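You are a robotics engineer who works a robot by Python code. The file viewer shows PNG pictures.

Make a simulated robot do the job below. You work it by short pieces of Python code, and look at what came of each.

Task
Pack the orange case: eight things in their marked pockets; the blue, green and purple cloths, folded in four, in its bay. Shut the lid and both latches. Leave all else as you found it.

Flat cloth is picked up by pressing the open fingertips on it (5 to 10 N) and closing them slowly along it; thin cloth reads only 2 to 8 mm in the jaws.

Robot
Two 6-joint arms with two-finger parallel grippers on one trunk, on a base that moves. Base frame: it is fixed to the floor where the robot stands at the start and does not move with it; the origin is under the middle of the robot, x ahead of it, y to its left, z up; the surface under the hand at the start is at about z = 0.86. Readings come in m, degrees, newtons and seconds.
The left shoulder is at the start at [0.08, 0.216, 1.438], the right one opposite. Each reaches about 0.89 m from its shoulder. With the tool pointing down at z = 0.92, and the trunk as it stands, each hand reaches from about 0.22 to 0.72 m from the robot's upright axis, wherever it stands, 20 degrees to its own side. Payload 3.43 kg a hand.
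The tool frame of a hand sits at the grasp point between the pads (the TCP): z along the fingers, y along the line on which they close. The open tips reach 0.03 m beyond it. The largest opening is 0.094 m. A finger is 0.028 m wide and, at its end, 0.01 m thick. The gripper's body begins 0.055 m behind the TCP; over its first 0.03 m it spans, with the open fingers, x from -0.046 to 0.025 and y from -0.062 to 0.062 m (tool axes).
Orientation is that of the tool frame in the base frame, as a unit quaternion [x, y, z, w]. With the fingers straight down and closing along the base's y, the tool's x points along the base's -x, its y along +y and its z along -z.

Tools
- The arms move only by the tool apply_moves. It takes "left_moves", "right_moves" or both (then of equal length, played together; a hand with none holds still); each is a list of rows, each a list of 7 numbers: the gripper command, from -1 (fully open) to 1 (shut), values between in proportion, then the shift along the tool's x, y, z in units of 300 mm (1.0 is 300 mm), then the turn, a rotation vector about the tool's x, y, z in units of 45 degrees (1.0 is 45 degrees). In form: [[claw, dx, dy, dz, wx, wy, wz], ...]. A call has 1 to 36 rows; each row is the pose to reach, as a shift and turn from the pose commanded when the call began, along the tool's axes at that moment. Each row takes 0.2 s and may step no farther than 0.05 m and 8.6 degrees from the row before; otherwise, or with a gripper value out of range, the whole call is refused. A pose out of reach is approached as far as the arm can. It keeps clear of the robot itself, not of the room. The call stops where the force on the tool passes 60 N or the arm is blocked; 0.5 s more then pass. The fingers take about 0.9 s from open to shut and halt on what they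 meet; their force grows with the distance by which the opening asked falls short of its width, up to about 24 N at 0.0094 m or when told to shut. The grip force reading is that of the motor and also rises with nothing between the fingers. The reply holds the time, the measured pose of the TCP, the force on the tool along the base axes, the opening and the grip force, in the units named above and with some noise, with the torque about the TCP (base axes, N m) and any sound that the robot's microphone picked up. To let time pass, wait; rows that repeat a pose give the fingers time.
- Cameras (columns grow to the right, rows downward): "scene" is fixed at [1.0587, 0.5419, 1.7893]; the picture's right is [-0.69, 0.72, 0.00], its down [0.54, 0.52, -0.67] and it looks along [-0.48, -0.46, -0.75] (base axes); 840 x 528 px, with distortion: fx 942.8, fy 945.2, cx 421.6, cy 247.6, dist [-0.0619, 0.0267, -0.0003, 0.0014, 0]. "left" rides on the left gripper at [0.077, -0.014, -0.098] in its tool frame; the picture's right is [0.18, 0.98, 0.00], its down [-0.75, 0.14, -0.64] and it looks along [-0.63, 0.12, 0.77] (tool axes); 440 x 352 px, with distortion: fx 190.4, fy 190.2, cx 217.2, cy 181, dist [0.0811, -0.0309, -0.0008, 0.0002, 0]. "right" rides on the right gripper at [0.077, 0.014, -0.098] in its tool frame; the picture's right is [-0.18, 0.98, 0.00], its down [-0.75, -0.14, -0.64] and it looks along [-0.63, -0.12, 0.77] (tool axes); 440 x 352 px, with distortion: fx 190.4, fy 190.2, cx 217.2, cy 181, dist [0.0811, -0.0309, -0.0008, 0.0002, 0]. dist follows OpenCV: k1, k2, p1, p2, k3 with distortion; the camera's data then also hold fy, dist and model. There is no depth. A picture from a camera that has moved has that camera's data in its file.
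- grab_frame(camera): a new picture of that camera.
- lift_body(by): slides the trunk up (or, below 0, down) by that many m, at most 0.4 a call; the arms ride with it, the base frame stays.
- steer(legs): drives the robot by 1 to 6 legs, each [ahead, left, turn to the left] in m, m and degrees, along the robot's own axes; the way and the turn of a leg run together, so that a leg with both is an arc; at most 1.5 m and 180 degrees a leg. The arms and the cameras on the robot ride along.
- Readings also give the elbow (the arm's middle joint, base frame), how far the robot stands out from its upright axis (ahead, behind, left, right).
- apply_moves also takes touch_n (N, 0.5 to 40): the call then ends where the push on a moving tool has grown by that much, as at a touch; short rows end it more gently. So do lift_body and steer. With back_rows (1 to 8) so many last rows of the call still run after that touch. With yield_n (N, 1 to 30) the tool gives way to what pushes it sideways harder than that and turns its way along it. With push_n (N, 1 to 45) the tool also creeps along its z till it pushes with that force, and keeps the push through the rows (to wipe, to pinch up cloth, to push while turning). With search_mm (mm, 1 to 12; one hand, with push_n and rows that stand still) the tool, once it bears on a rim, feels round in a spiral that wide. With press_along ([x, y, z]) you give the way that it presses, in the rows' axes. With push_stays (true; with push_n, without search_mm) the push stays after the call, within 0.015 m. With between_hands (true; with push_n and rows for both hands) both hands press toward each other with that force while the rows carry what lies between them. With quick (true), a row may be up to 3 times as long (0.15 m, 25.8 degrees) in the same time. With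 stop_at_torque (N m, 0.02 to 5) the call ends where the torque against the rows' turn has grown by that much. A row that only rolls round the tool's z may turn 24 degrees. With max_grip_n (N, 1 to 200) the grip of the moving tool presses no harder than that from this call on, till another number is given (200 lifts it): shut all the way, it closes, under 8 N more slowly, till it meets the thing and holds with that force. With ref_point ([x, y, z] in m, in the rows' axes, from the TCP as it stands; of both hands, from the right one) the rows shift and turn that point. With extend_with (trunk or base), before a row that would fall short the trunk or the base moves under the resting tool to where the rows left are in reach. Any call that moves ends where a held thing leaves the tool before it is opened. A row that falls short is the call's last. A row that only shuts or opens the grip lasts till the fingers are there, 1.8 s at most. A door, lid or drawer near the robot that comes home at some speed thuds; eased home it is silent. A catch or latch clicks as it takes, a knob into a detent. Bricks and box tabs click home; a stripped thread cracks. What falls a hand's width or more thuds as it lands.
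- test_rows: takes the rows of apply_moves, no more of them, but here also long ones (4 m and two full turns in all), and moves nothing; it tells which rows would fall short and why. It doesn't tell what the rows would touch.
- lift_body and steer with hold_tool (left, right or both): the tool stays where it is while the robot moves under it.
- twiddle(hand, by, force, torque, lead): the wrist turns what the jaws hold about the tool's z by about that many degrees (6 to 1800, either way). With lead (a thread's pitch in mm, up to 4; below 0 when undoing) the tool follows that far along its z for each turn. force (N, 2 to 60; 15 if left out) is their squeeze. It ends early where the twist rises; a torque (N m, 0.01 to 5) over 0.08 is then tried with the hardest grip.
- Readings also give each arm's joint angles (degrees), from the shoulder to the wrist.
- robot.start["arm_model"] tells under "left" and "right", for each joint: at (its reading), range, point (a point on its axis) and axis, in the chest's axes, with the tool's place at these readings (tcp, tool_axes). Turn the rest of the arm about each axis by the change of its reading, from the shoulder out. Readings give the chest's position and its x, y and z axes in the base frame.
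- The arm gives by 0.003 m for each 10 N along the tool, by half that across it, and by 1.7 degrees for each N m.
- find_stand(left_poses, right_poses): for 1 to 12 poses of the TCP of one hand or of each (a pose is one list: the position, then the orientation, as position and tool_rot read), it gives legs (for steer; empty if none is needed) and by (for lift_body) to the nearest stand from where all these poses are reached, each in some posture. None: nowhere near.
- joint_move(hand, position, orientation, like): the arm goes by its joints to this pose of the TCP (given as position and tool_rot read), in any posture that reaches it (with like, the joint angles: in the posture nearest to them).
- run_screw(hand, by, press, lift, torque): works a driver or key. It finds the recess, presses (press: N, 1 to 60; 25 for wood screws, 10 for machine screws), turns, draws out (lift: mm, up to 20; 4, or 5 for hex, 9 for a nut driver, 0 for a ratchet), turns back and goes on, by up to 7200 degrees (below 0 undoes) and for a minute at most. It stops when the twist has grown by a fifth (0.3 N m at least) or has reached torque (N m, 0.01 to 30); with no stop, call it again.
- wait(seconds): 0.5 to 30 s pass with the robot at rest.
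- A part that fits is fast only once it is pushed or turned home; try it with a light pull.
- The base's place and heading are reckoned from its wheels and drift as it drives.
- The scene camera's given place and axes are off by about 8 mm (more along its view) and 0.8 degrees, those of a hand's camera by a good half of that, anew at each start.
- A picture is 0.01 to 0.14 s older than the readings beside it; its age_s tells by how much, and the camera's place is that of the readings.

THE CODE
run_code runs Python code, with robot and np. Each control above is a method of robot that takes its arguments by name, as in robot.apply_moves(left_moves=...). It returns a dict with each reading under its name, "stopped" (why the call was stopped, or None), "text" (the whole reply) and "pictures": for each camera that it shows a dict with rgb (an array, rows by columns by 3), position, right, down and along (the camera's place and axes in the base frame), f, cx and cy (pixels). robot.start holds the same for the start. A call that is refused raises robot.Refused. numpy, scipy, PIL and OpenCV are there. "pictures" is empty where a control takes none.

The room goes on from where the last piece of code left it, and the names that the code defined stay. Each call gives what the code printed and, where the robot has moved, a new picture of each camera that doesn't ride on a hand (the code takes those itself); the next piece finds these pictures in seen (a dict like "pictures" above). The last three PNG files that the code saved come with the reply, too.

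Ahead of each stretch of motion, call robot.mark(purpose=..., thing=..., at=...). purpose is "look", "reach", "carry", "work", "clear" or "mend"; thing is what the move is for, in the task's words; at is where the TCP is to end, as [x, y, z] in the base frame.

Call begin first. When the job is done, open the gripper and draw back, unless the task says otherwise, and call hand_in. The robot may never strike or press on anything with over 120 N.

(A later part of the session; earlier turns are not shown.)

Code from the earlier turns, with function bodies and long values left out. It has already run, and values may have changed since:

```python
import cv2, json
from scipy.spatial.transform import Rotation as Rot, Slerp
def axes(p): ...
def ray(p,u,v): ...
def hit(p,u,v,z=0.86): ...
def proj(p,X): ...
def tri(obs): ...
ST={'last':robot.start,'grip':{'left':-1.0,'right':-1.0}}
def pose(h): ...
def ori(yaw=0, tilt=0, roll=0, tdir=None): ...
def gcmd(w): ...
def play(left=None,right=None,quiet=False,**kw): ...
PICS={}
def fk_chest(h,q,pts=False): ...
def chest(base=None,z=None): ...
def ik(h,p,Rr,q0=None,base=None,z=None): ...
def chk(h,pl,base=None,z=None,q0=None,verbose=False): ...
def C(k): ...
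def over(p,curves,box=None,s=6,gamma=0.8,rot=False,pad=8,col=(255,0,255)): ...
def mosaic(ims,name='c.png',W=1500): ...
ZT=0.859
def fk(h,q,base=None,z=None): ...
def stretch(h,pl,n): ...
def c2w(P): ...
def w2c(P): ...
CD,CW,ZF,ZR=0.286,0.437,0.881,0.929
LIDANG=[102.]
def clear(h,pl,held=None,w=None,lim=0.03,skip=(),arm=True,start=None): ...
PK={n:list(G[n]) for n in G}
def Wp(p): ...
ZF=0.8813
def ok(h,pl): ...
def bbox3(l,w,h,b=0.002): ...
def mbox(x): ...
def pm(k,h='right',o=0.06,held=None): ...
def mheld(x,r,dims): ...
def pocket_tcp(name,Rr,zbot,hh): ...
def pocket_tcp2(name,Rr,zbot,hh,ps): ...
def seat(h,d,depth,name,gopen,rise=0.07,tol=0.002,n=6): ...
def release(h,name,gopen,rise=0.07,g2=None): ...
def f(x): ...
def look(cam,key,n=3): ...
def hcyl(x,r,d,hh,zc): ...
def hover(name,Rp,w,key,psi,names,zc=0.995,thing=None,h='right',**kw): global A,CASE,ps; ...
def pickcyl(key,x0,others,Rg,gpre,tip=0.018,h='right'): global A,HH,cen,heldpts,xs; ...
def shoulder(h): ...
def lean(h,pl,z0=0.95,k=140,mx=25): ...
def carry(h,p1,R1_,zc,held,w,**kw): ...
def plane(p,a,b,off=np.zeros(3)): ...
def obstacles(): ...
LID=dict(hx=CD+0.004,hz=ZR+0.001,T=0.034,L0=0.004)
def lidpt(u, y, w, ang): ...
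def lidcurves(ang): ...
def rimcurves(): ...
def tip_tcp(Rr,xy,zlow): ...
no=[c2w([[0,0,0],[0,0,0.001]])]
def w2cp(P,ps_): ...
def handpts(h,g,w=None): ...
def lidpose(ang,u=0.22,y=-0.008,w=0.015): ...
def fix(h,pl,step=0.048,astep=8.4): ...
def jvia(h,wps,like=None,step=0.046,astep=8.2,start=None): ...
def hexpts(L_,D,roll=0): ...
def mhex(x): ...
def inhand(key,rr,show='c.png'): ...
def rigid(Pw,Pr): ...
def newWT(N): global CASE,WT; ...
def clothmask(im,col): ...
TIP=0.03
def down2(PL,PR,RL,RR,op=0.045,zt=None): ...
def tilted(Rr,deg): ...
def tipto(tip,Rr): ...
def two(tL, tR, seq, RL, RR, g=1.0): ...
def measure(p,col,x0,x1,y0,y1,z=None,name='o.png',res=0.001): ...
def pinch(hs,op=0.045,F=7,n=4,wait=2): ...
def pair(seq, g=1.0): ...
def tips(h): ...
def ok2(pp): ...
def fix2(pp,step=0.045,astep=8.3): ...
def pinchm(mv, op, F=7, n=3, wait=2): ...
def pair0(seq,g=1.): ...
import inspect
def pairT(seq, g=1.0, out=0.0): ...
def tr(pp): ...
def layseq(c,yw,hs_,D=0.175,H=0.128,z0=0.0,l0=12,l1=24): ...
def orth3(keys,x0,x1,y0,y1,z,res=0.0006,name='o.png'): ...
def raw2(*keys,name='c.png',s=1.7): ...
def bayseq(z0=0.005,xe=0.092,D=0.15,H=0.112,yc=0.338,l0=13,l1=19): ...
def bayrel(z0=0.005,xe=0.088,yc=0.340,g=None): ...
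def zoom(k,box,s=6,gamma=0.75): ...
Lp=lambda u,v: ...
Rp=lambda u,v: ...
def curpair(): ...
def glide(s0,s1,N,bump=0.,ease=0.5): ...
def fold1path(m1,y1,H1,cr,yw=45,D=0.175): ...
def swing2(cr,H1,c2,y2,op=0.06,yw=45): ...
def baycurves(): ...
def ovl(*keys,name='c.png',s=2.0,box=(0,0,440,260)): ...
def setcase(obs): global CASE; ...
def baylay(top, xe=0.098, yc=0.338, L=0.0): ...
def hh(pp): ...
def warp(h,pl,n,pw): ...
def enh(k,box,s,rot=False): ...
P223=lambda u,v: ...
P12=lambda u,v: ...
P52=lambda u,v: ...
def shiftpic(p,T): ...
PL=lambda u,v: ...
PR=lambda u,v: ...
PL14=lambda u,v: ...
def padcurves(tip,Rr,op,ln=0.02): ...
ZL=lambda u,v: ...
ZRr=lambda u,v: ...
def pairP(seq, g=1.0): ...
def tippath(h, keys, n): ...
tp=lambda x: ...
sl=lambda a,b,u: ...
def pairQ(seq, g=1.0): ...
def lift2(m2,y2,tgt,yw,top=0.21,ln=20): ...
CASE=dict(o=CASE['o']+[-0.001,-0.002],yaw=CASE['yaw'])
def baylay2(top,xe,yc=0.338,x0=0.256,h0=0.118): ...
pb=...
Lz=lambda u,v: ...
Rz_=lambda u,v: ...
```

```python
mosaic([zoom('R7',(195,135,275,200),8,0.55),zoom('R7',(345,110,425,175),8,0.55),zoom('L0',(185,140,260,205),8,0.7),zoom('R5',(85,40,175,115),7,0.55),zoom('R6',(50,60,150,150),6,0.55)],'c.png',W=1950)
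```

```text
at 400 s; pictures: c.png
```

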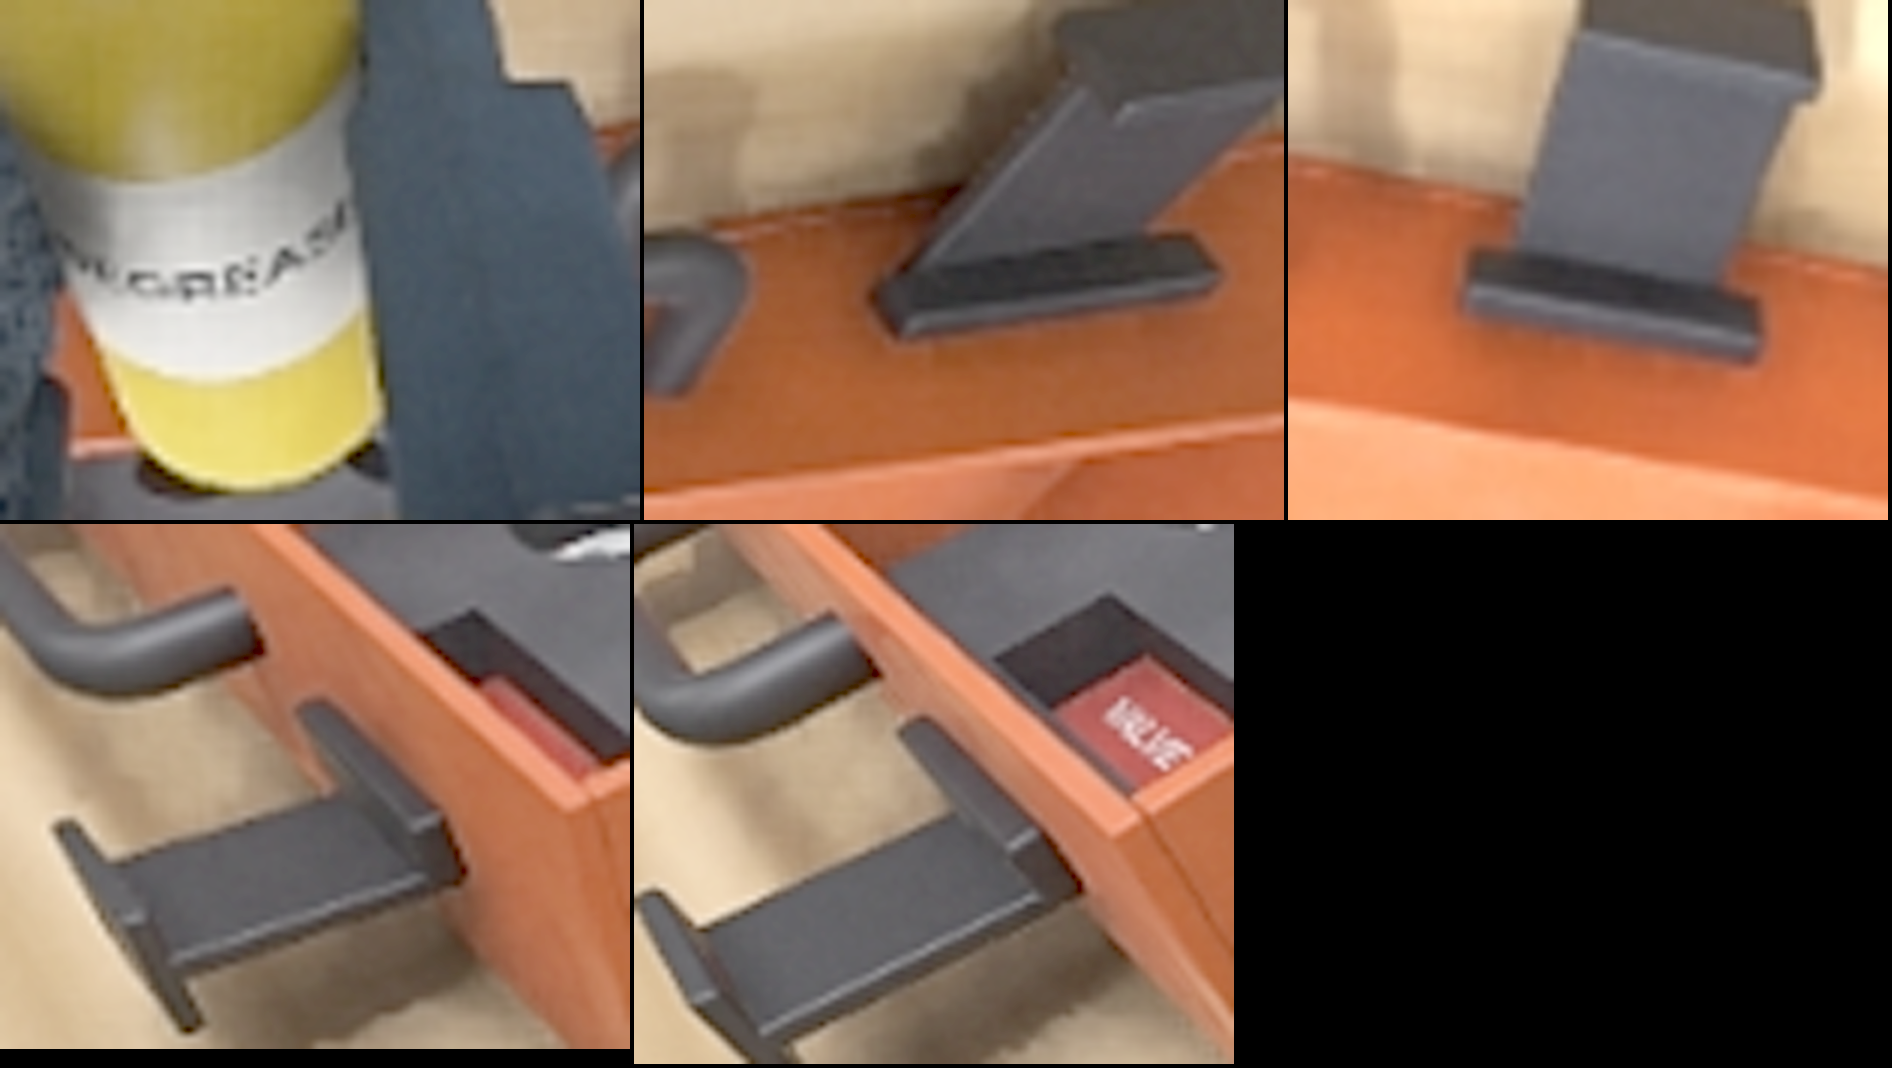

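```python
Z5=lambda u,v:(C('R5'),85+(u+.5)/7-.5,40+(v-524+.5)/7-.5); Z6=lambda u,v:(C('R6'),50+(u-634+.5)/6-.5,60+(v-524+.5)/6-.5)
F0,e=tri([Z5(572,808),Z6(1117,836)]); print('rim FR',F0,e); Ry=Rot.from_euler('z',2.0,degrees=True)
for n,a,b in (('block top front R',(422,828),(1012,851)),('block top front L',(297,710),(900,732)),('block bottom R at wall',(468,876),(1086,887)),('lever root top',(424,872),(1040,893)),('lever end top',(172,962),(764,1035)),('hook top R',(125,922),(697,1003)),('hook top L',(53,826),(634,897)),('handle root',(248,620),(858,645))):
    X,e=tri([Z5(*a),Z6(*b)]); print(n,np.round(Ry.apply(X-F0)+[0,0,ZR],4),np.round(e,4))
p,u,v=Z5(188,1032); r_=ray(p,u,v); o=np.array(p['position'])
for yy in (0.068,0.072):
    t=(yy-Ry.apply(o-F0)[1])/Ry.apply(r_)[1]; print('lip bottom',np.round(Ry.apply(o+t*r_-F0)+[0,0,ZR],4))
```

```text
rim FR [0.6455 0.0344 0.9307] [0.00022182104854804208, 0.0002218210485479675]
block top front R [-0.0074  0.0591  0.9023] [0.0001 0.0001]
block top front L [-0.0066  0.1221  0.8979] [0.0001 0.0001]
block bottom R at wall [-0.0006  0.0666  0.8867] [0.0001 0.0001]
lever root top [-0.0073  0.071   0.8879] [0.0004 0.0004]
lever end top [-0.0565  0.0742  0.8892] [0.0003 0.0003]
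hook top R [-0.0596  0.0759  0.8979] [0.0002 0.0002]
hook top L [-0.0597  0.113   0.8988] [0.0001 0.0001]
handle root [-0.0005  0.1607  0.8991] [0.0003 0.0003]
lip bottom [-0.0611  0.068   0.8804]
lip bottom [-0.0609  0.072   0.878 ]
at 400 s; pictures: none, as the robot has not moved
```

```python
def ovc(k,curves,box=(0,0,440,260),s=2.0,gamma=0.8):
    p=Wp(C(k)) if k[0]=='S' else C(k); im=over(p,no if isinstance(no,list) else [no],box=box,s=s,gamma=gamma).copy()
    for c in curves:
        c=np.array(c); 
        if len(c)<12: c=np.vstack([np.linspace(a,b,max(2,int(np.linalg.norm(b-a)/0.004))) for a,b in zip(c,c[1:])])
        cam=(c-np.array(p['position']))@axes(p); ok_=(cam[:,2]>0.03)&(np.hypot(cam[:,0],cam[:,1])/np.maximum(cam[:,2],1e-3)<1.6)
        for u in proj(p,c[ok_]) if ok_.any() else []: cv2.circle(im,(int(((u[0]-box[0]+.5)*s-.5)*16),int(((u[1]-box[1]+.5)*s-.5)*16)),12,(0,255,255),-1,cv2.LINE_AA,4)
    return im
HX,HZ=-0.006,0.888
def latchprof(th):
    P=np.array([[-0.006,0.889],[-0.0565,0.889],[-0.0565,0.898],[-0.061,0.898],[-0.061,0.877],[-0.0565,0.877],[-0.0565,0.885],[-0.006,0.885]])-[HX,HZ]; a=np.radians(th)
    return np.c_[P[:,0]*np.cos(a)+P[:,1]*np.sin(a),-P[:,0]*np.sin(a)+P[:,1]*np.cos(a)]+[HX,HZ]
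LY={'R':0.092,'L':0.350}
def latchcurves(n,th): 
    P=latchprof(th); return [c2w(np.c_[P[:,0],np.full(8,LY[n]+d),P[:,1]]) for d in (-0.02,0.02)]
cv_=lambda ang=102,a=0,b=0:[rimcurves()[0]]+lidcurves(ang)+latchcurves('R',a)+latchcurves('L',b)+[c2w([[.004,.242,.914],[.282,.242,.914]])]
mosaic([ovc('L239',cv_()),ovc('R239',cv_())],'c.png',W=1900)
mosaic([ovc('L237',cv_()),ovc('R237',cv_())],'o.png',W=1900)
```

```text
at 400 s; pictures: c.png, o.png
```

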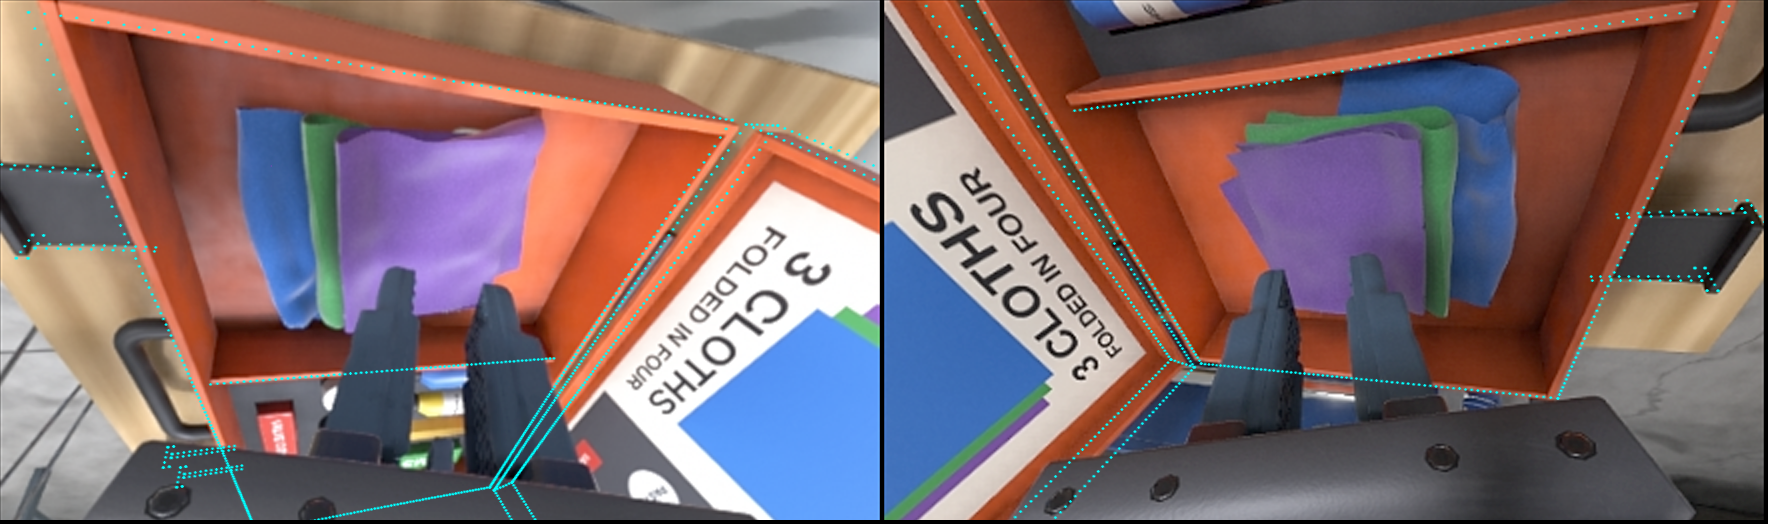

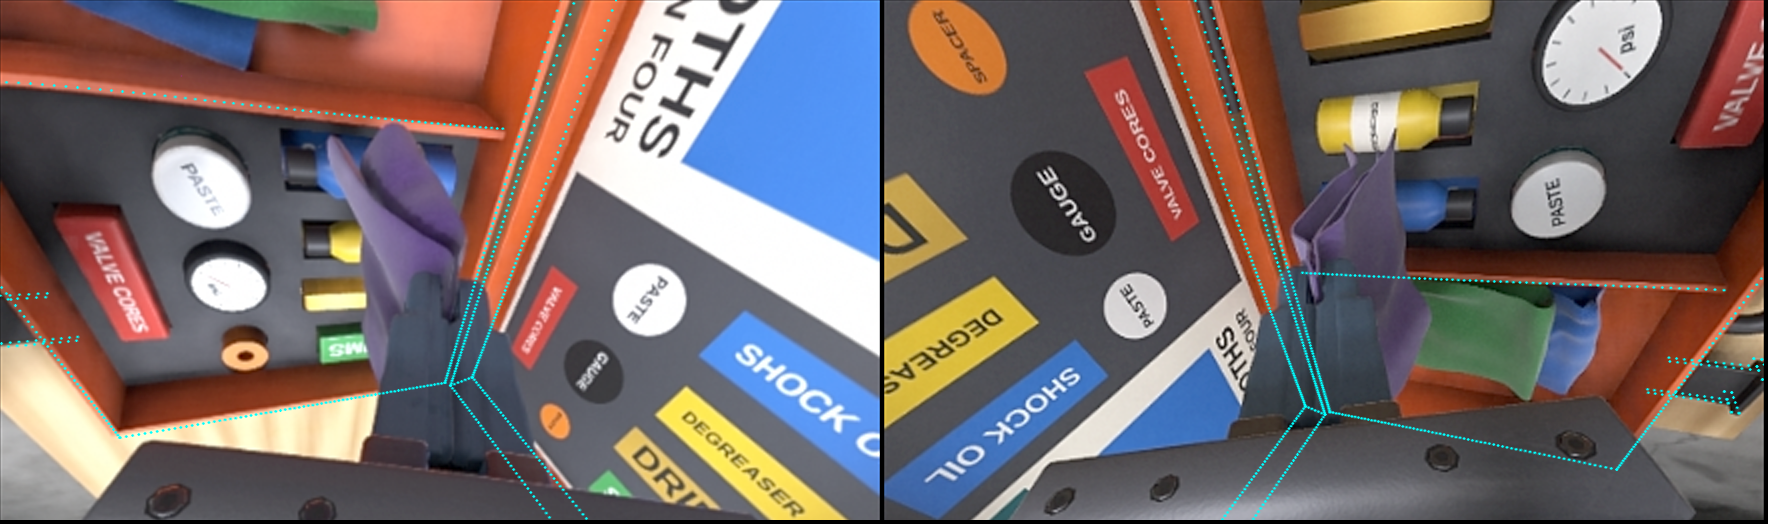

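```python
o_=PK['oil']; d_=PK['degr']
setcase([([CD,CW,ZR],'L239',737/2,124/2),([0,CW,ZR],'R239',(1551-884)/2,397/2),([0,0,ZR],'L237',116/2,433/2),([o_[0]-o_[2]/2,o_[1]+o_[3]/2,ZF],'L237',277/2,129/2),([d_[0]-d_[2]/2,d_[1]-d_[3]/2,ZF],'R237',(1480-884)/2,83/2),([o_[0]-o_[2]/2,o_[1]-o_[3]/2,ZF],'R237',(1480-884)/2,178/2)])
RzC=lambda:Rot.from_euler('z',CASE['yaw'],degrees=True)
def lidR(ang,tilt,flip,sk=0):
    # tilt>0: the hand's body stands on the lid's outer side; sk>0: body toward the lid's front edge
    a=np.radians(ang); ud=np.array([-np.cos(a),0,np.sin(a)]); wd=np.array([np.sin(a),0,np.cos(a)]); t=np.radians(tilt); s=np.radians(sk)
    zz=np.cos(s)*(np.cos(t)*np.array([0,1.,0])-np.sin(t)*wd)-np.sin(s)*ud; x=ud-(ud@zz)*zz; x/=np.linalg.norm(x); x=x if flip else -x
    return RzC()*Rot.from_matrix(np.array([x,np.cross(zz,x),zz]).T)
for flip in (True,False):
  for U_ in (0.2,):
    for q0 in ([0,30,0,70,80,80,0],[0,30,0,70,-80,-80,0],[0,30,0,70,-80,-80,120],[0,30,0,70,-80,-80,-120]):
        q=q0; out=[]
        for ang,tilt in ((102,-15),(85,-12),(65,0),(45,15),(25,30),(10,42),(2,45)):
            Rr=lidR(ang,tilt,flip); q,e=ik('right',tipto(c2w(lidpt(U_,0.02,0.015,ang)),Rr),Rr,q); out.append((np.round(q).astype(int).tolist(),round(e,3)))
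        print(flip,U_,q0); [print('   ',x) for x in out[::2]+[]]
```

```text
yaw -4.761328720144462 t [0.6468 0.0369 0.    ] res [[-1.4, -0.5], [1.3, 1.7], [-2.3, -3.5], [-0.4, 1.2], [2.0, 0.3], [0.8, 0.8]]
{'o': array([0.6468, 0.0369]), 'yaw': np.float64(-4.761328720144462)}
True 0.2 [0, 30, 0, 70, 80, 80, 0]
    ([6, 32, 0, 61, 86, -79, 106], 0.0)
    ([8, 20, 0, 78, 91, -94, 73], 0.0)
    ([4, 11, 0, 94, 66, -109, 35], 0.0)
    ([-2, 0, 0, 104, 45, -98, 15], 0.0)
True 0.2 [0, 30, 0, 70, -80, -80, 0]
    ([6, 32, 0, 61, -94, 79, -74], 0.0)
    ([8, 20, 0, 78, -89, 94, -107], 0.0)
    ([4, 11, 0, 94, -114, 109, -145], 0.0)
    ([-2, 0, 0, 104, -135, 98, -165], 0.0)
True 0.2 [0, 30, 0, 70, -80, -80, 120]
    ([6, 32, 0, 61, 86, -79, 106], 0.0)
    ([8, 20, 0, 78, 91, -94, 73], 0.0)
    ([4, 11, 0, 94, 66, -109, 35], 0.0)
    ([-2, 0, 0, 104, 45, -98, 15], 0.0)
True 0.2 [0, 30, 0, 70, -80, -80, -120]
    ([-9, 15, 0, 104, 31, -53, -172], 0.185)
    ([8, 20, 0, 78, -89, 94, -107], 0.0)
    ([4, 11, 0, 94, -114, 109, -145], 0.0)
    ([-2, 0, 0, 104, -135, 98, -165], 0.0)
False 0.2 [0, 30, 0, 70, 80, 80, 0]
    ([6, 32, 0, 61, -94, 79, 106], 0.0)
    ([8, 20, 0, 78, -89, 94, 73], 0.0)
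    ([4, 11, 0, 94, -114, 109, 35], 0.0)
    ([-2, 0, 0, 104, -135, 98, 15], 0.0)
False 0.2 [0, 30, 0, 70, -80, -80, 0]
    ([6, 32, 0, 61, 86, -79, -74], 0.0)
    ([8, 20, 0, 78, 91, -94, -107], 0.0)
    ([4, 11, 0, 94, 66, -109, -145], 0.0)
    ([-2, 0, 0, 104, 45, -98, -165], 0.0)
False 0.2 [0, 30, 0, 70, -80, -80, 120]
    ([6, 32, 0, 61, -94, 79, 106], 0.0)
    ([8, 20, 0, 78, -89, 94, 73], 0.0)
    ([4, 11, 0, 94, -114, 109, 35], 0.0)
    ([-2, 0, 0, 104, -135, 98, 15], 0.0)
False 0.2 [0, 30, 0, 70, -80, -80, -120]
    ([6, 32, 0, 61, 86, -79, -74], 0.0)
    ([8, 20, 0, 78, 91, -94, -107], 0.0)
    ([4, 11, 0, 94, 66, -109, -145], 0.0)
    ([-2, 0, 0, 104, 45, -98, -165], 0.0)
at 400 s; pictures: none, as the robot has not moved
```

```python
def lidhold(ang,tilt,op,o=0.018,U_=0.2,gap=0.0):
    Rr=lidR(ang,tilt,True); a=np.radians(ang); wd=RzC().apply([np.sin(a),0,np.cos(a)]); zz=Rr.apply([0,0,1]); n=wd-(wd@zz)*zz; n/=np.linalg.norm(n)
    return tipto(c2w(lidpt(U_,0,0,ang))+o*zz+(op/2-gap)*n,Rr),Rr,gcmd(op)
def latchpose(side,P,op=0.05,tilt=55,bias=10):
    # P: case-frame place of the lower fingertip's upper corner on the case's side
    s=1 if side=='R' else -1; t=np.radians(tilt); b=np.radians(bias); hd=np.array([np.sin(b),s*np.cos(b),0]); zz=np.sin(t)*hd+[0,0,-np.cos(t)]
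    x=np.array([-np.cos(b),s*np.sin(b),0]); Rr=RzC()*Rot.from_matrix(np.array([x,np.cross(zz,x),zz]).T); n=RzC().apply(np.cos(t)*hd+[0,0,np.sin(t)])
    return tipto(c2w(P)+0.014*Rr.apply([1,0,0])+op/2*n,Rr),Rr,gcmd(op)
pre=lidhold(102,-15,0.058,o=-0.03,gap=0.0145)
Rv=sl(pose('right')[1],pre[1],0.45)
pr=jvia('right',[(np.array([0.80,0.03,1.08]),Rv,gcmd(0.04)),(np.array([0.915,-0.085,1.12]),sl(pose('right')[1],pre[1],0.85),gcmd(0.058)),pre],like=[[-25,15,0,100,30,-95,25],[-2,25,0,75,70,-85,85],[6,32,0,61,86,-79,106]])
preL=latchpose('L',[-0.030,0.405,0.885])
pl=jvia('left',[(np.array([0.675,0.49,1.02]),sl(pose('left')[1],preL[1],0.6),gcmd(0.04)),preL],like=[[35,0,0,120,-20,-105,-60],[30,0,0,104,-45,-98,-15]])
print(len(pl),len(pr)); n=max(len(pl),len(pr)); pp={'left':stretch('left',pl,n),'right':stretch('right',pr,n)}
print(ok2(pp)); hh(pp); LIDANG[0]=102
for h in pp: chk(h,pp[h],verbose=False); clear(h,pp[h])
print(np.round(ik('left',preL[0],preL[1],[30,0,0,104,-45,-98,-15])[0]))
```

```text
via 0 IK err 0.0792 [  47.    2.    0.  109.   33. -115.  -65.]
via 1 IK err 0.0476 [  53.    1.    0.   87.   44. -115.  -33.]
15 51
Traceback (most recent call last):
  File "code190", line 15, in <module>
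    print(ok2(pp)); hh(pp); LIDANG[0]=102
          ~~~^^^^
  File "code102", line 11, in ok2
    t=robot.test_rows(left_moves=rows('left',pp['left']),right_moves=rows('right',pp['right']))['text']
      ~~~~~~~~~~~~~~~^^^^^^^^^^^^^^^^^^^^^^^^^^^^^^^^^^^^^^^^^^^^^^^^^^^^^^^^^^^^^^^^^^^^^^^^^^
Refused: the rows must be a list of 1 to 36 entries
at 400 s; pictures: none, as the robot has not moved
```

```python
Rk=Rot.from_rotvec(np.radians(22)*np.array([np.sin(np.radians(30)),-np.cos(np.radians(30)),0]))*ori(-90)
park=(tipto([0.665,0.56,1.0],Rk),Rk,gcmd(0.05)); print(ik('left',park[0],park[1]))
pl=jvia('left',[park])
q=None
for w,lk in zip([(np.array([0.80,0.03,1.08]),Rv),(np.array([0.915,-0.085,1.12]),sl(pose('right')[1],pre[1],0.85)),pre],[[-25,15,0,100,30,-95,25],[-2,25,0,75,70,-85,85],[6,32,0,61,86,-79,106]]): print(np.round(ik('right',w[0],w[1],lk)[0]))
q0=np.array(ST['last']['right_joint angles']); q1=ik('right',pre[0],pre[1],[6,32,0,61,86,-79,106])[0]
for u in np.linspace(0,1,9):
    a,B_=fk('right',q0+(q1-q0)*u); print(np.round(w2c(a+B_.apply([0,0,TIP])),3),np.round(B_.apply([0,0,1]),2),np.round(B_.apply([1,0,0]),2))
print(np.degrees((pose('right')[1].inv()*pre[1]).magnitude()))
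```

```text
(array([  46.7605,   -5.5073,    0.    ,  128.8623,    5.806 , -102.0063,
       -133.0774]), 2.1122896802313025e-10)
[ -16.  -10.    0.  126.   13.  -59. -128.]
[ 16.  15.   0.  89.  80. -77. 134.]
[ 12.  32.   0.  63.  86. -84. 106.]
[0.116 0.29  1.009] [ 0.3   0.1  -0.95] [-0.03 -0.99 -0.11]
[0.142 0.267 0.994] [ 0.17  0.2  -0.96] [-0.42 -0.87 -0.26]
[0.167 0.243 0.988] [ 0.06  0.34 -0.94] [-0.76 -0.59 -0.26]
[0.193 0.217 0.992] [-0.01  0.49 -0.87] [-0.97 -0.22 -0.12]
[0.221 0.186 1.005] [-0.03  0.64 -0.76] [-0.98  0.13  0.15]
[0.251 0.148 1.027] [ 0.    0.78 -0.62] [-0.8   0.38  0.47]
[0.282 0.101 1.055] [ 0.08  0.89 -0.45] [-0.48  0.43  0.76]
[0.313 0.041 1.088] [ 0.2   0.95 -0.26] [-0.11  0.28  0.95]
[ 0.338 -0.033  1.124] [ 0.33  0.94 -0.05] [ 0.21 -0.02  0.98]
147.93341813208704
at 400 s; pictures: none, as the robot has not moved
```

```python
V=[]; LK=[]
for u,t in ((0.38,[0.165,0.115,1.025]),(0.74,[0.255,-0.03,1.085])):
    qq=q0+(q1-q0)*u; B_=fk('right',qq)[1]; V.append((tipto(c2w(t),B_),B_,gcmd(0.022+0.036*u))); LK.append(qq)
pr=jvia('right',V+[pre],like=LK+[q1]); n=len(pr); pp={'left':stretch('left',pl,min(n,10)),'right':pr}; pp['left']+=[pp['left'][-1]]*(n-len(pp['left']))
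print(n,ok2(pp)); hh(pp); LIDANG[0]=102
for h in pp: chk(h,pp[h]); clear(h,pp[h])
arc=[lidhold(102,-15,0.058,o=o,gap=0.0145) for o in (-0.01,0.008,0.019)]
for ang in (99,94,88,81,74,67,60,53,46,39,32,25,19,14,10,8):
    t=float(np.interp(ang,[8,25,45,65,85,102],[42,30,15,0,-11,-15])); o=float(np.interp(t,[0,42],[0.019,0.013])); op=0.036 if t<=0 else (0.036+o*np.sin(np.radians(t)))/np.cos(np.radians(t))
    arc.append(lidhold(ang,t,op,o=o,gap=0.003 if ang>85 else 0))
Rr=[x[1] for x in arc]; print(np.round([np.degrees((a.inv()*b).magnitude()) for a,b in zip(Rr,Rr[1:])],1)); chk('right',arc,q0=q1)
```

```text
27 True
hand-hand mm [ 60  95 135 171 206 244 279 311 342 368 383 401 422 445 469 493 515 535
 549 551 549 549 552 556 562 571 579]
left rows 27 max err 0.0000 at 9 qmin [  25.   -6.    0.  118.    6. -111. -133.] qmax [  47.    6.    0.  129.   14. -102. -112.]
clearance mm: all > 30 | rows 27
right rows 27 max err 0.0000 at 26 qmin [ -49.   22.    0.   63.   -6. -106.  -34.] qmax [ 12.  32.   0.  95.  86. -84. 106.]
clearance mm: fing-lid 27@23 | rows 27
[0.  0.  3.1 5.1 6.2 7.6 8.  8.  8.5 8.7 8.7 8.7 8.7 8.7 7.3 6.1 4.9 2.4]
right rows 19 max err 0.0000 at 13 qmin [  -2.    3.    0.   60.   50. -109.   21.] qmax [ 10.  33.   0. 102.  91. -79. 106.]
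at 400 s; pictures: scene
```

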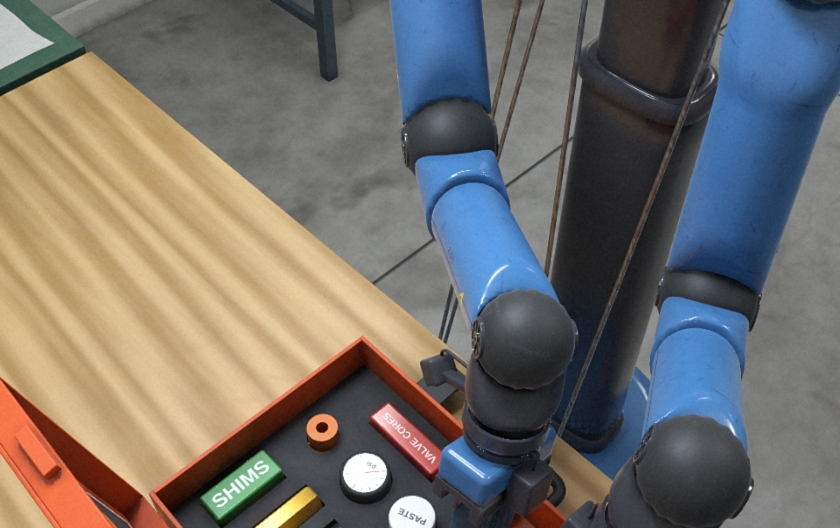

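```python
robot.mark(purpose='reach',thing='lid',at=[float(x) for x in pre[0]])
r=play(**pp)
a=look('left','L240',4); b=look('right','R240',4); s=look('scene','S240',4)
fin=lambda x:padcurves(x[0]+x[1].apply([0,0,TIP]),x[1],(1-x[2])/2*0.094)
mosaic([ovc('L240',cv_(),box=(0,0,440,280)),ovc('R240',cv_()+fin(arc[2]),box=(0,0,440,280))],'c.png',W=1900)
```

```text
t=406.0 stopped=None
 left p=[0.6551, 0.5542, 1.0269] q=[0.694, 0.693, 0.187, 0.053] F=[0.2, -0.9, -0.8] open=0.0503 gf=0.0 j=[47.1, -5.8, 0.0, 128.9, 6.4, -101.4, -133.4]
 right p=[0.9711, -0.0514, 1.1266] q=[0.633, 0.356, 0.518, -0.451] F=[-0.6, -1.5, -3.1] open=0.0581 gf=0.1 j=[11.9, 31.6, 0.0, 63.1, 86.3, -84.0, 106.7]
  >left joints allow a turn about the tool's z of: [30.0, -300.0]
  >right joints allow a turn about the tool's z of: [60.0, -270.0]
at 406 s; pictures: scene, c.png
```

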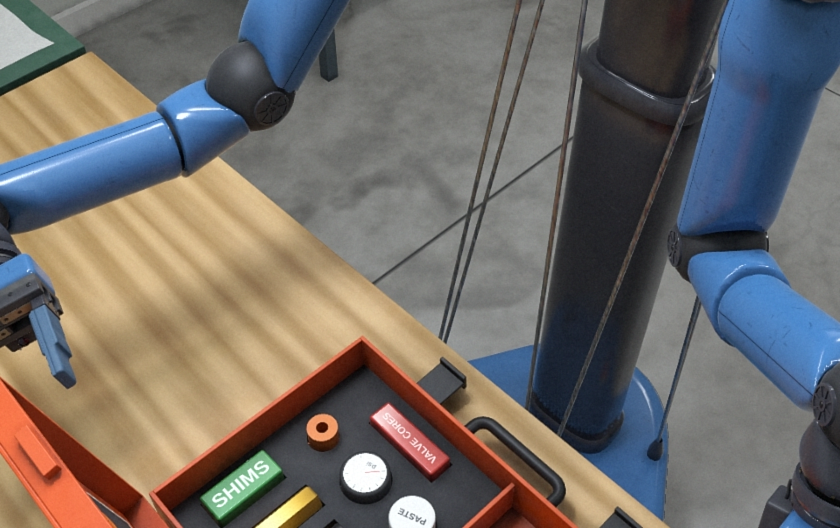

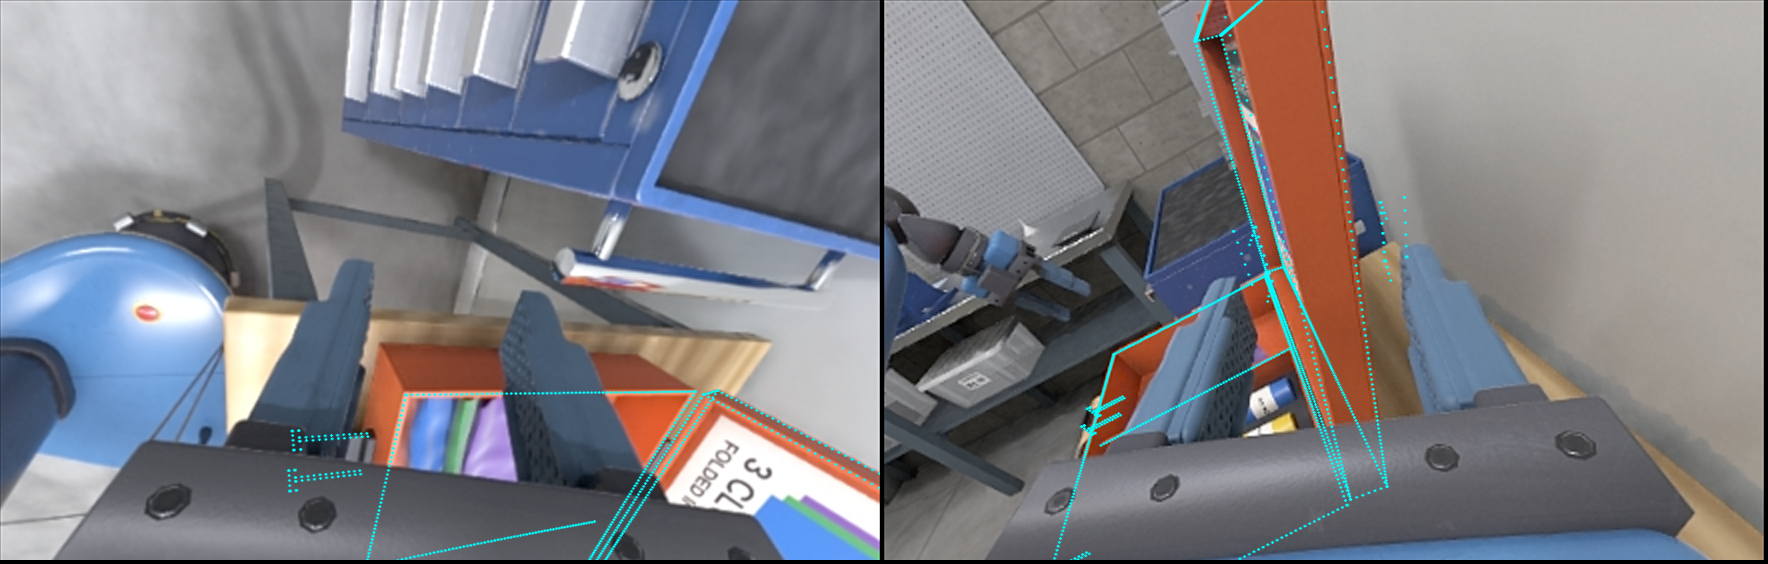

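```python
arc=[lidhold(102,-15,0.058,o=-0.01,gap=0.0145),lidhold(102,-15,0.054,o=0.008,gap=0.0125),lidhold(102,-15,0.044,o=0.019,gap=0.0075),lidhold(101.5,-15,0.036,o=0.019,gap=0.003)]
for ang in (99,94.5,89,83,76.5,70,63.5,57,50.5,44,37.5,31,25,19.5,14.5,10.5,8):
    t=float(np.interp(ang,[8,25,45,65,85,102],[42,30,15,0,-11,-15])); o=float(np.interp(t,[0,42],[0.019,0.014])); op=0.036 if t<=0 else (0.036+o*np.sin(np.radians(t)))/np.cos(np.radians(t))
    arc.append(lidhold(ang,t,op,o=o,gap=0.003 if ang>85 else 0))
assert ok('right',arc) in (True,None)
robot.mark(purpose='work',thing='lid',at=[float(x) for x in arc[-1][0]])
r=play(right=arc); print([l for l in r['text'].split('\n') if 'sound' in l or 'heard' in l])
a=look('left','L241',4); b=look('right','R241',4); s=look('scene','S241',4)
mosaic([ovc('L241',cv_(8),box=(0,0,440,280)),ovc('R241',cv_(8),box=(0,0,440,280))],'c.png',W=1900)
```

```text
t=410.6 stopped=None
 right p=[0.745, 0.0368, 0.9888] q=[0.064, 0.911, 0.404, -0.043] F=[1.5, -3.2, -5.9] open=0.0624 gf=2.7 j=[-2.2, 3.3, 0.0, 101.9, 49.2, -101.1, 20.7]
  >right joints allow a turn about the tool's z of: [150.0, -190.0]
[]
at 411 s; pictures: scene, c.png
```

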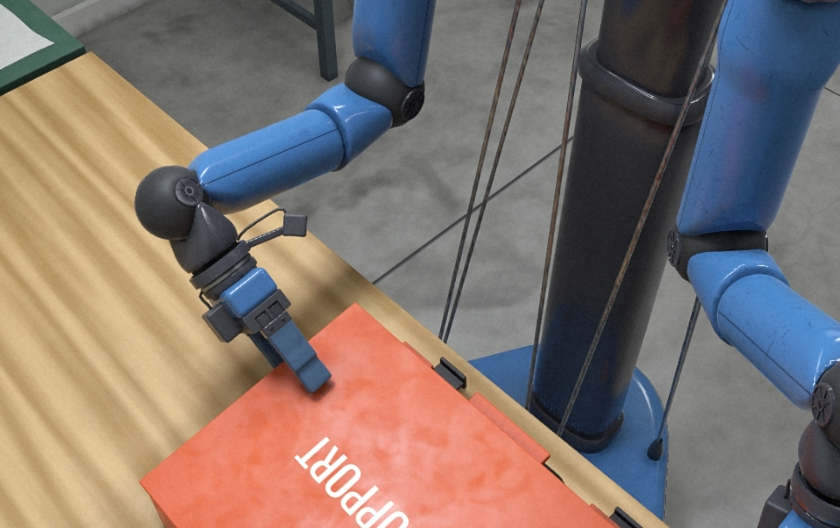

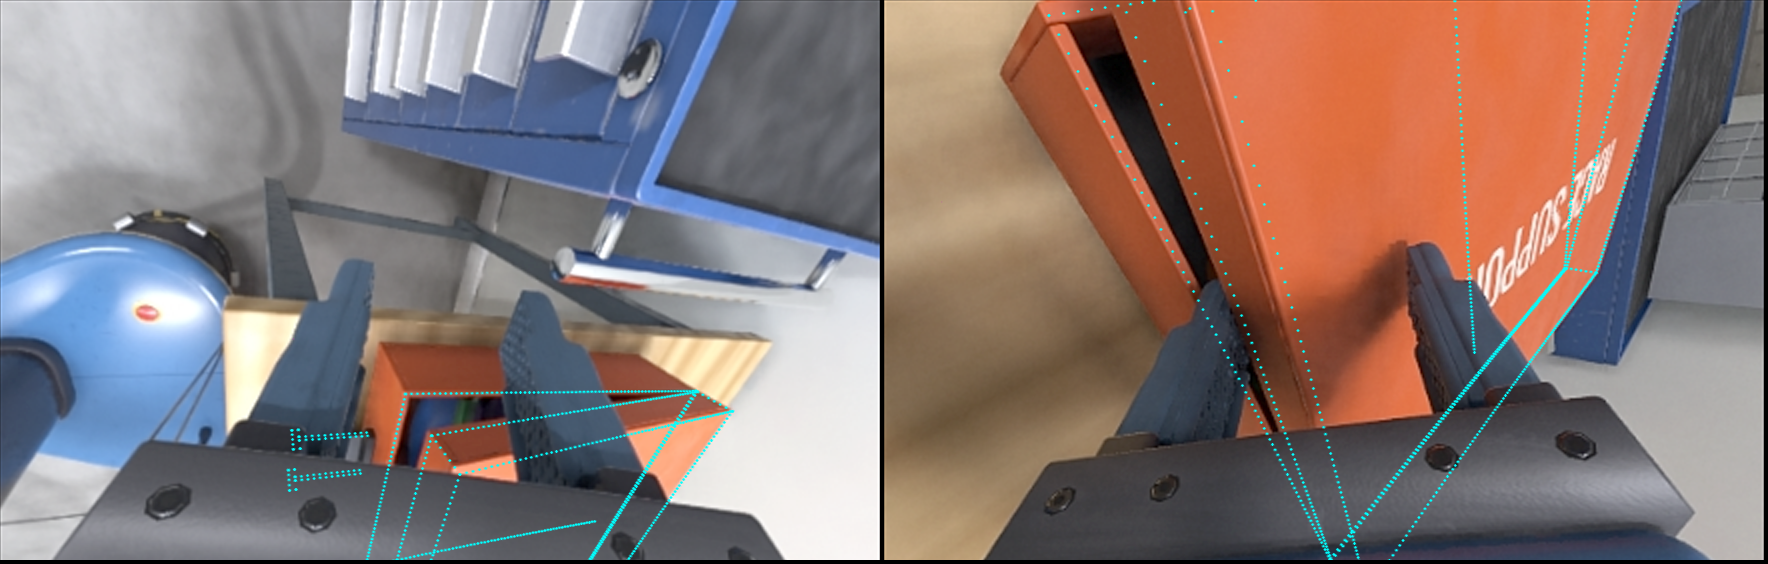

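```python
pR,RRq=pose('right'); opn=0.0624
nn=RRq.apply([0,1,0]); nn=nn*np.sign(nn[2]); print('lower tip inner corner',np.round(w2c(pR+RRq.apply([0,0,TIP])-opn/2*nn),4))
def wedge(y,z,ang,tilt=43,op=0.066):
    Rr=lidR(ang,tilt,True); n=Rr.apply([0,1,0]); n=n*np.sign(n[2]); return tipto(c2w([0.09,y,z])+op/2*n,Rr),Rr,gcmd(op)
w=[wedge(*a) for a in ((0.0075,0.9445,6),(0.0055,0.9405,4.5),(0.0035,0.9375,3),(0.0015,0.935,2),(-0.0005,0.933,1),(-0.0025,0.9315,0.5),(-0.005,0.9305,0),(-0.009,0.931,0),(-0.018,0.936,0))]
robot.mark(purpose='work',thing='lid',at=[float(x) for x in w[-1][0]])
r=play(right=w); print(r['text'][:300]); print([ (k,r[k]) for k in r if 'sound' in k or 'hear' in k])
a=look('left','L242',4); b=look('right','R242',4); s=look('scene','S242',4)
mosaic([ovc('L242',cv_(0),box=(0,0,440,280)),ovc('R242',cv_(0),box=(0,0,440,280))],'c.png',W=1900)
```

```text
lower tip inner corner [0.0919 0.0086 0.9459]
t=412.9 stopped=None
 right p=[0.7355, 0.0123, 0.9807] q=[0.041, 0.913, 0.406, 0.016] F=[0.3, -1.9, -3.0] open=0.0663 gf=0.1 j=[1.4, -1.2, 0.0, 105.7, 48.5, -98.2, 12.3]
  >right joints allow a turn about the tool's z of: [160.0, -180.0]
  >heard: thud
time: 412.9
left_position: [0.6562, 0.552, 1.0273]
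left_tool_rot: [0.695, 0.692, 0.187, 0.053]
left_contact_force: [-1.1, 0.1, -1.2]
left_moment: [0.06, -0.18, -0.12]
left_opening: 0.0503
left_grip_force: 0.0
left_joint angles: [47.1, -5.8, 0.0, 129.0, 6.4, -101.4, -133.3]
left_elbow: [0.387, 0.31, 
[('heard', 'thud')]
at 413 s; pictures: scene, c.png
```

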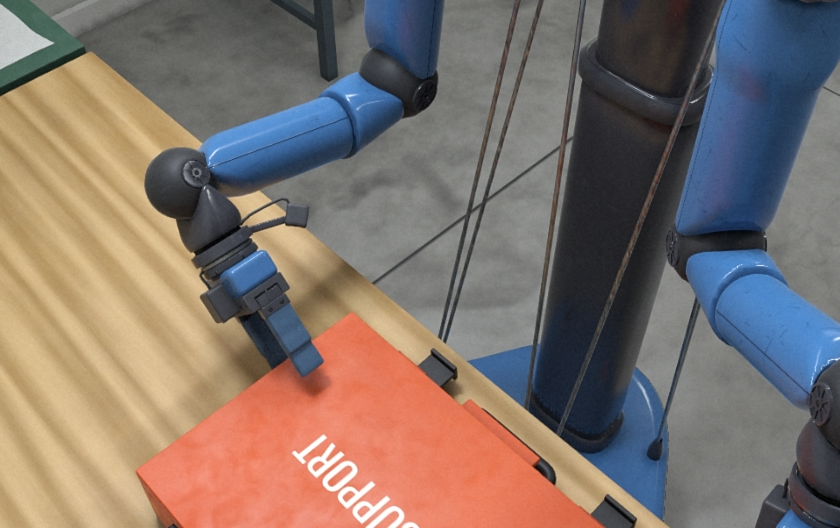

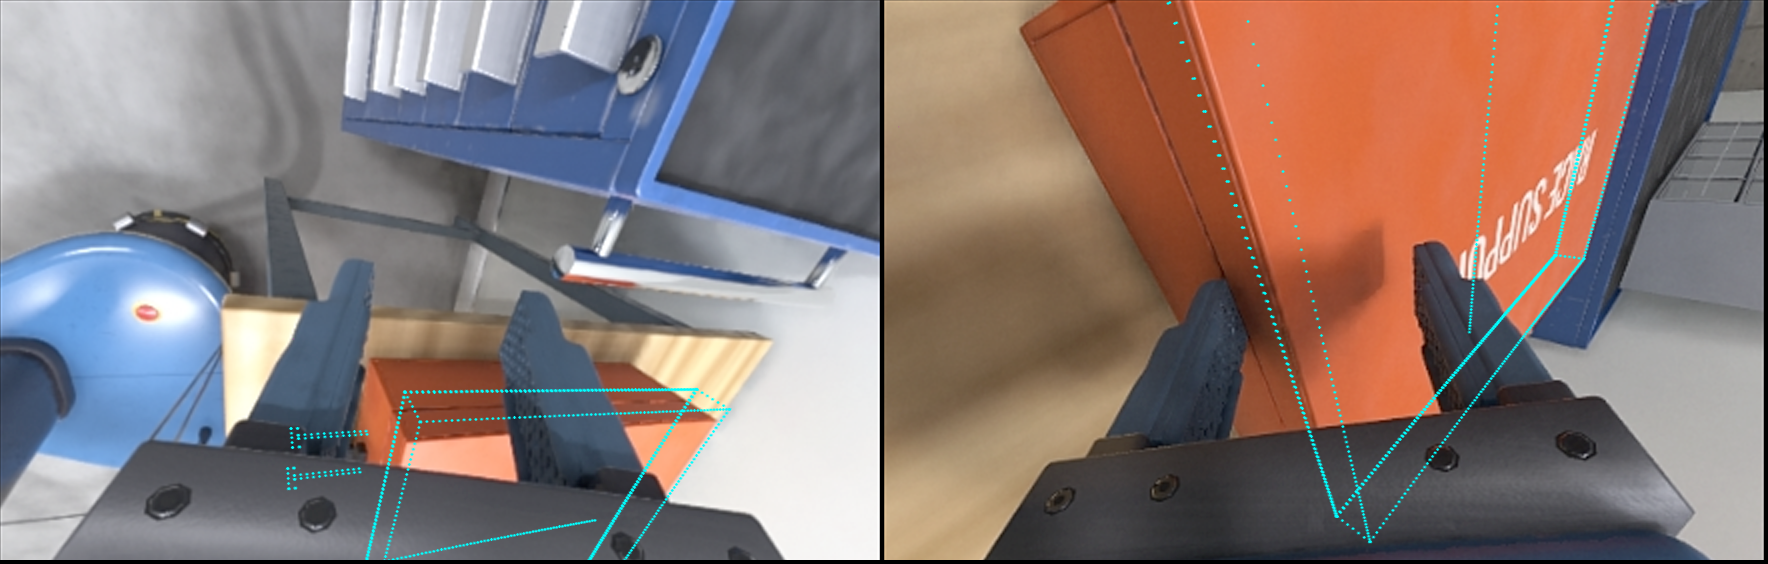

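```python
S_=Wp(C('S242')); ZL_=0.9595
print('scene',np.round(w2c(hit(S_,353,313,ZL_)),4),np.round(w2c(hit(S_,137,470,ZL_)),4))
print('R',np.round(w2c(hit(C('R242'),(1022-884)/2,30/2,ZT)),4),'L',np.round(w2c(hit(C('L242'),363/2,358/2,ZT)),4),np.round(w2c(hit(C('L242'),400/2,443/2,ZL_)),4),np.round(w2c(hit(C('L242'),638/2,362/2,ZT)),4))
oldWT=WT
def setcase2(obs):
    global CASE
    Pc=[o[0] for o in obs]; Pr=[hit(C(o[1]),o[2],o[3],o[0][2]) for o in obs]; Rw,t=rigid(Pc,Pr)
    CASE=dict(o=t[:2].copy(),yaw=Rw.as_euler('xyz',degrees=True)[2]); print(CASE)
setcase2([([0,0,ZT],'R242',(1022-884)/2,30/2),([0,CW,ZT],'L242',363/2,358/2),([0,CW,ZL_],'L242',400/2,443/2),([CD,CW,ZT],'L242',638/2,362/2)])
LIDANG[0]=0
mosaic([ovc('L242',cv_(0),box=(100,100,440,280),s=2.5),ovc('R242',cv_(0),box=(0,0,440,240)),ovc('S242',cv_(0),box=(100,290,680,528),s=2)],'c.png',W=1900)
def frontR(h,lean=55):
    sg=1 if h=='left' else -1; return RzC()*Rot.from_euler('y',-lean,degrees=True)*ori(-90*sg)
def frontpose(h,x,y,z,op=0.056,lean=55):
    # (x,y,z): the lower fingertip's inner edge, case frame
    Rr=frontR(h,lean); n=Rr.apply([0,1,0]); n=n*np.sign(n[2]); return tipto(c2w([x,y,z])+op/2*n,Rr),Rr,gcmd(op)
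print(frontR('right').apply([0,0,1]),frontR('right').apply([1,0,0]),frontR('left').apply([1,0,0]))
for bx in (0.02,0.08,0.12):
    B=(bx,0.27,CASE['yaw']); print(bx)
    for h,pts in (('right',[(-0.085,0.092,0.875),(-0.053,0.092,0.87),(-0.01,0.092,0.934),(0.03,0.235,0.97)]),('left',[(-0.085,0.35,0.875),(-0.01,0.35,0.934),(0.03,0.21,0.97)])):
        for P in pts:
            x=frontpose(h,*P); q,e=ik(h,x[0],x[1],[0,0,0,100,0,-50,-90],base=B); c,A_=chest(B); J=fk_chest(h,q,True)[2]; print('  ',h,P,np.round(q),round(e,4),'elbow',np.round(c+A_@J[3],2))
```

```text
scene [-0.001  -0.0119  0.9595] [ 0.2839 -0.0109  0.9595]
R [-0.0016 -0.0155  0.859 ] L [-0.0097  0.4214  0.859 ] [-0.0084  0.4211  0.9595] [0.298 0.425 0.859]
yaw -4.505160189008469 t [0.6451 0.0219 0.    ] res [[1.1, 0.3], [7.3, -0.1], [6.1, 0.3], [-14.6, -0.6]]
{'o': array([0.6451, 0.0219]), 'yaw': np.float64(-4.505160189008469)}
[ 0.8166 -0.0643 -0.5736] [-0.0785 -0.9969 -0.    ] [ 0.0785  0.9969 -0.    ]
0.02
   right (-0.085, 0.092, 0.875) [-20.  -5.   0.  94. -26. -39. -57.] 0.0 elbow [0.09 0.05 1.07]
   right (-0.053, 0.092, 0.87) [-18.  -0.   0.  88. -25. -37. -59.] 0.0 elbow [0.12 0.06 1.08]
   right (-0.01, 0.092, 0.934) [-16.   6.   0.  93. -19. -46. -67.] 0.0 elbow [0.15 0.06 1.08]
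   right (0.03, 0.235, 0.97) [-31.  22.   0.  77. -32. -53. -50.] 0.0 elbow [0.23 0.12 1.11]
   left (-0.085, 0.35, 0.875) [-12.  -7.   0.  96. -17. -36. -69.] 0.0 elbow [0.11 0.48 1.07]
   left (-0.01, 0.35, 0.934) [-10.   4.   0.  95. -11. -45. -76.] 0.0 elbow [0.18 0.46 1.08]
   left (0.03, 0.21, 0.97) [-26.  18.   0.  83. -27. -52. -57.] 0.0 elbow [0.24 0.4  1.1 ]
0.08
   right (-0.085, 0.092, 0.875) [-23. -14.   0. 103. -30. -40. -52.] 0.0 elbow [0.09 0.03 1.08]
   right (-0.053, 0.092, 0.87) [-21.  -9.   0.  98. -28. -38. -55.] 0.0 elbow [0.12 0.04 1.07]
   right (-0.01, 0.092, 0.934) [-18.  -4.   0. 103. -20. -48. -65.] 0.0 elbow [0.16 0.05 1.07]
   right (0.03, 0.235, 0.97) [-35.  13.   0.  90. -33. -58. -49.] 0.0 elbow [0.24 0.11 1.09]
   left (-0.085, 0.35, 0.875) [-16. -16.   0. 104. -22. -36. -63.] 0.0 elbow [0.12 0.5  1.08]
   left (-0.01, 0.35, 0.934) [-12.  -5.   0. 105. -14. -46. -73.] 0.0 elbow [0.18 0.48 1.07]
   left (0.03, 0.21, 0.97) [-30.   9.   0.  94. -30. -57. -54.] 0.0 elbow [0.26 0.42 1.09]
0.12
   right (-0.085, 0.092, 0.875) [-27. -20.   0. 107. -34. -41. -46.] 0.0 elbow [0.1  0.01 1.09]
   right (-0.053, 0.092, 0.87) [-23. -15.   0. 103. -31. -39. -51.] 0.0 elbow [0.13 0.03 1.08]
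   right (-0.01, 0.092, 0.934) [-20. -10.   0. 109. -22. -49. -63.] 0.0 elbow [0.16 0.04 1.07]
   right (0.03, 0.235, 0.97) [-38.   7.   0.  97. -35. -61. -47.] 0.0 elbow [0.25 0.09 1.08]
   left (-0.085, 0.35, 0.875) [-20. -22.   0. 109. -27. -36. -56.] 0.0 elbow [0.12 0.52 1.09]
   left (-0.01, 0.35, 0.934) [-15. -11.   0. 111. -16. -47. -70.] 0.0 elbow [0.18 0.49 1.08]
   left (0.03, 0.21, 0.97) [-34.   4.   0. 101. -32. -60. -52.] 0.0 elbow [0.27 0.44 1.08]
at 413 s; pictures: c.png
```

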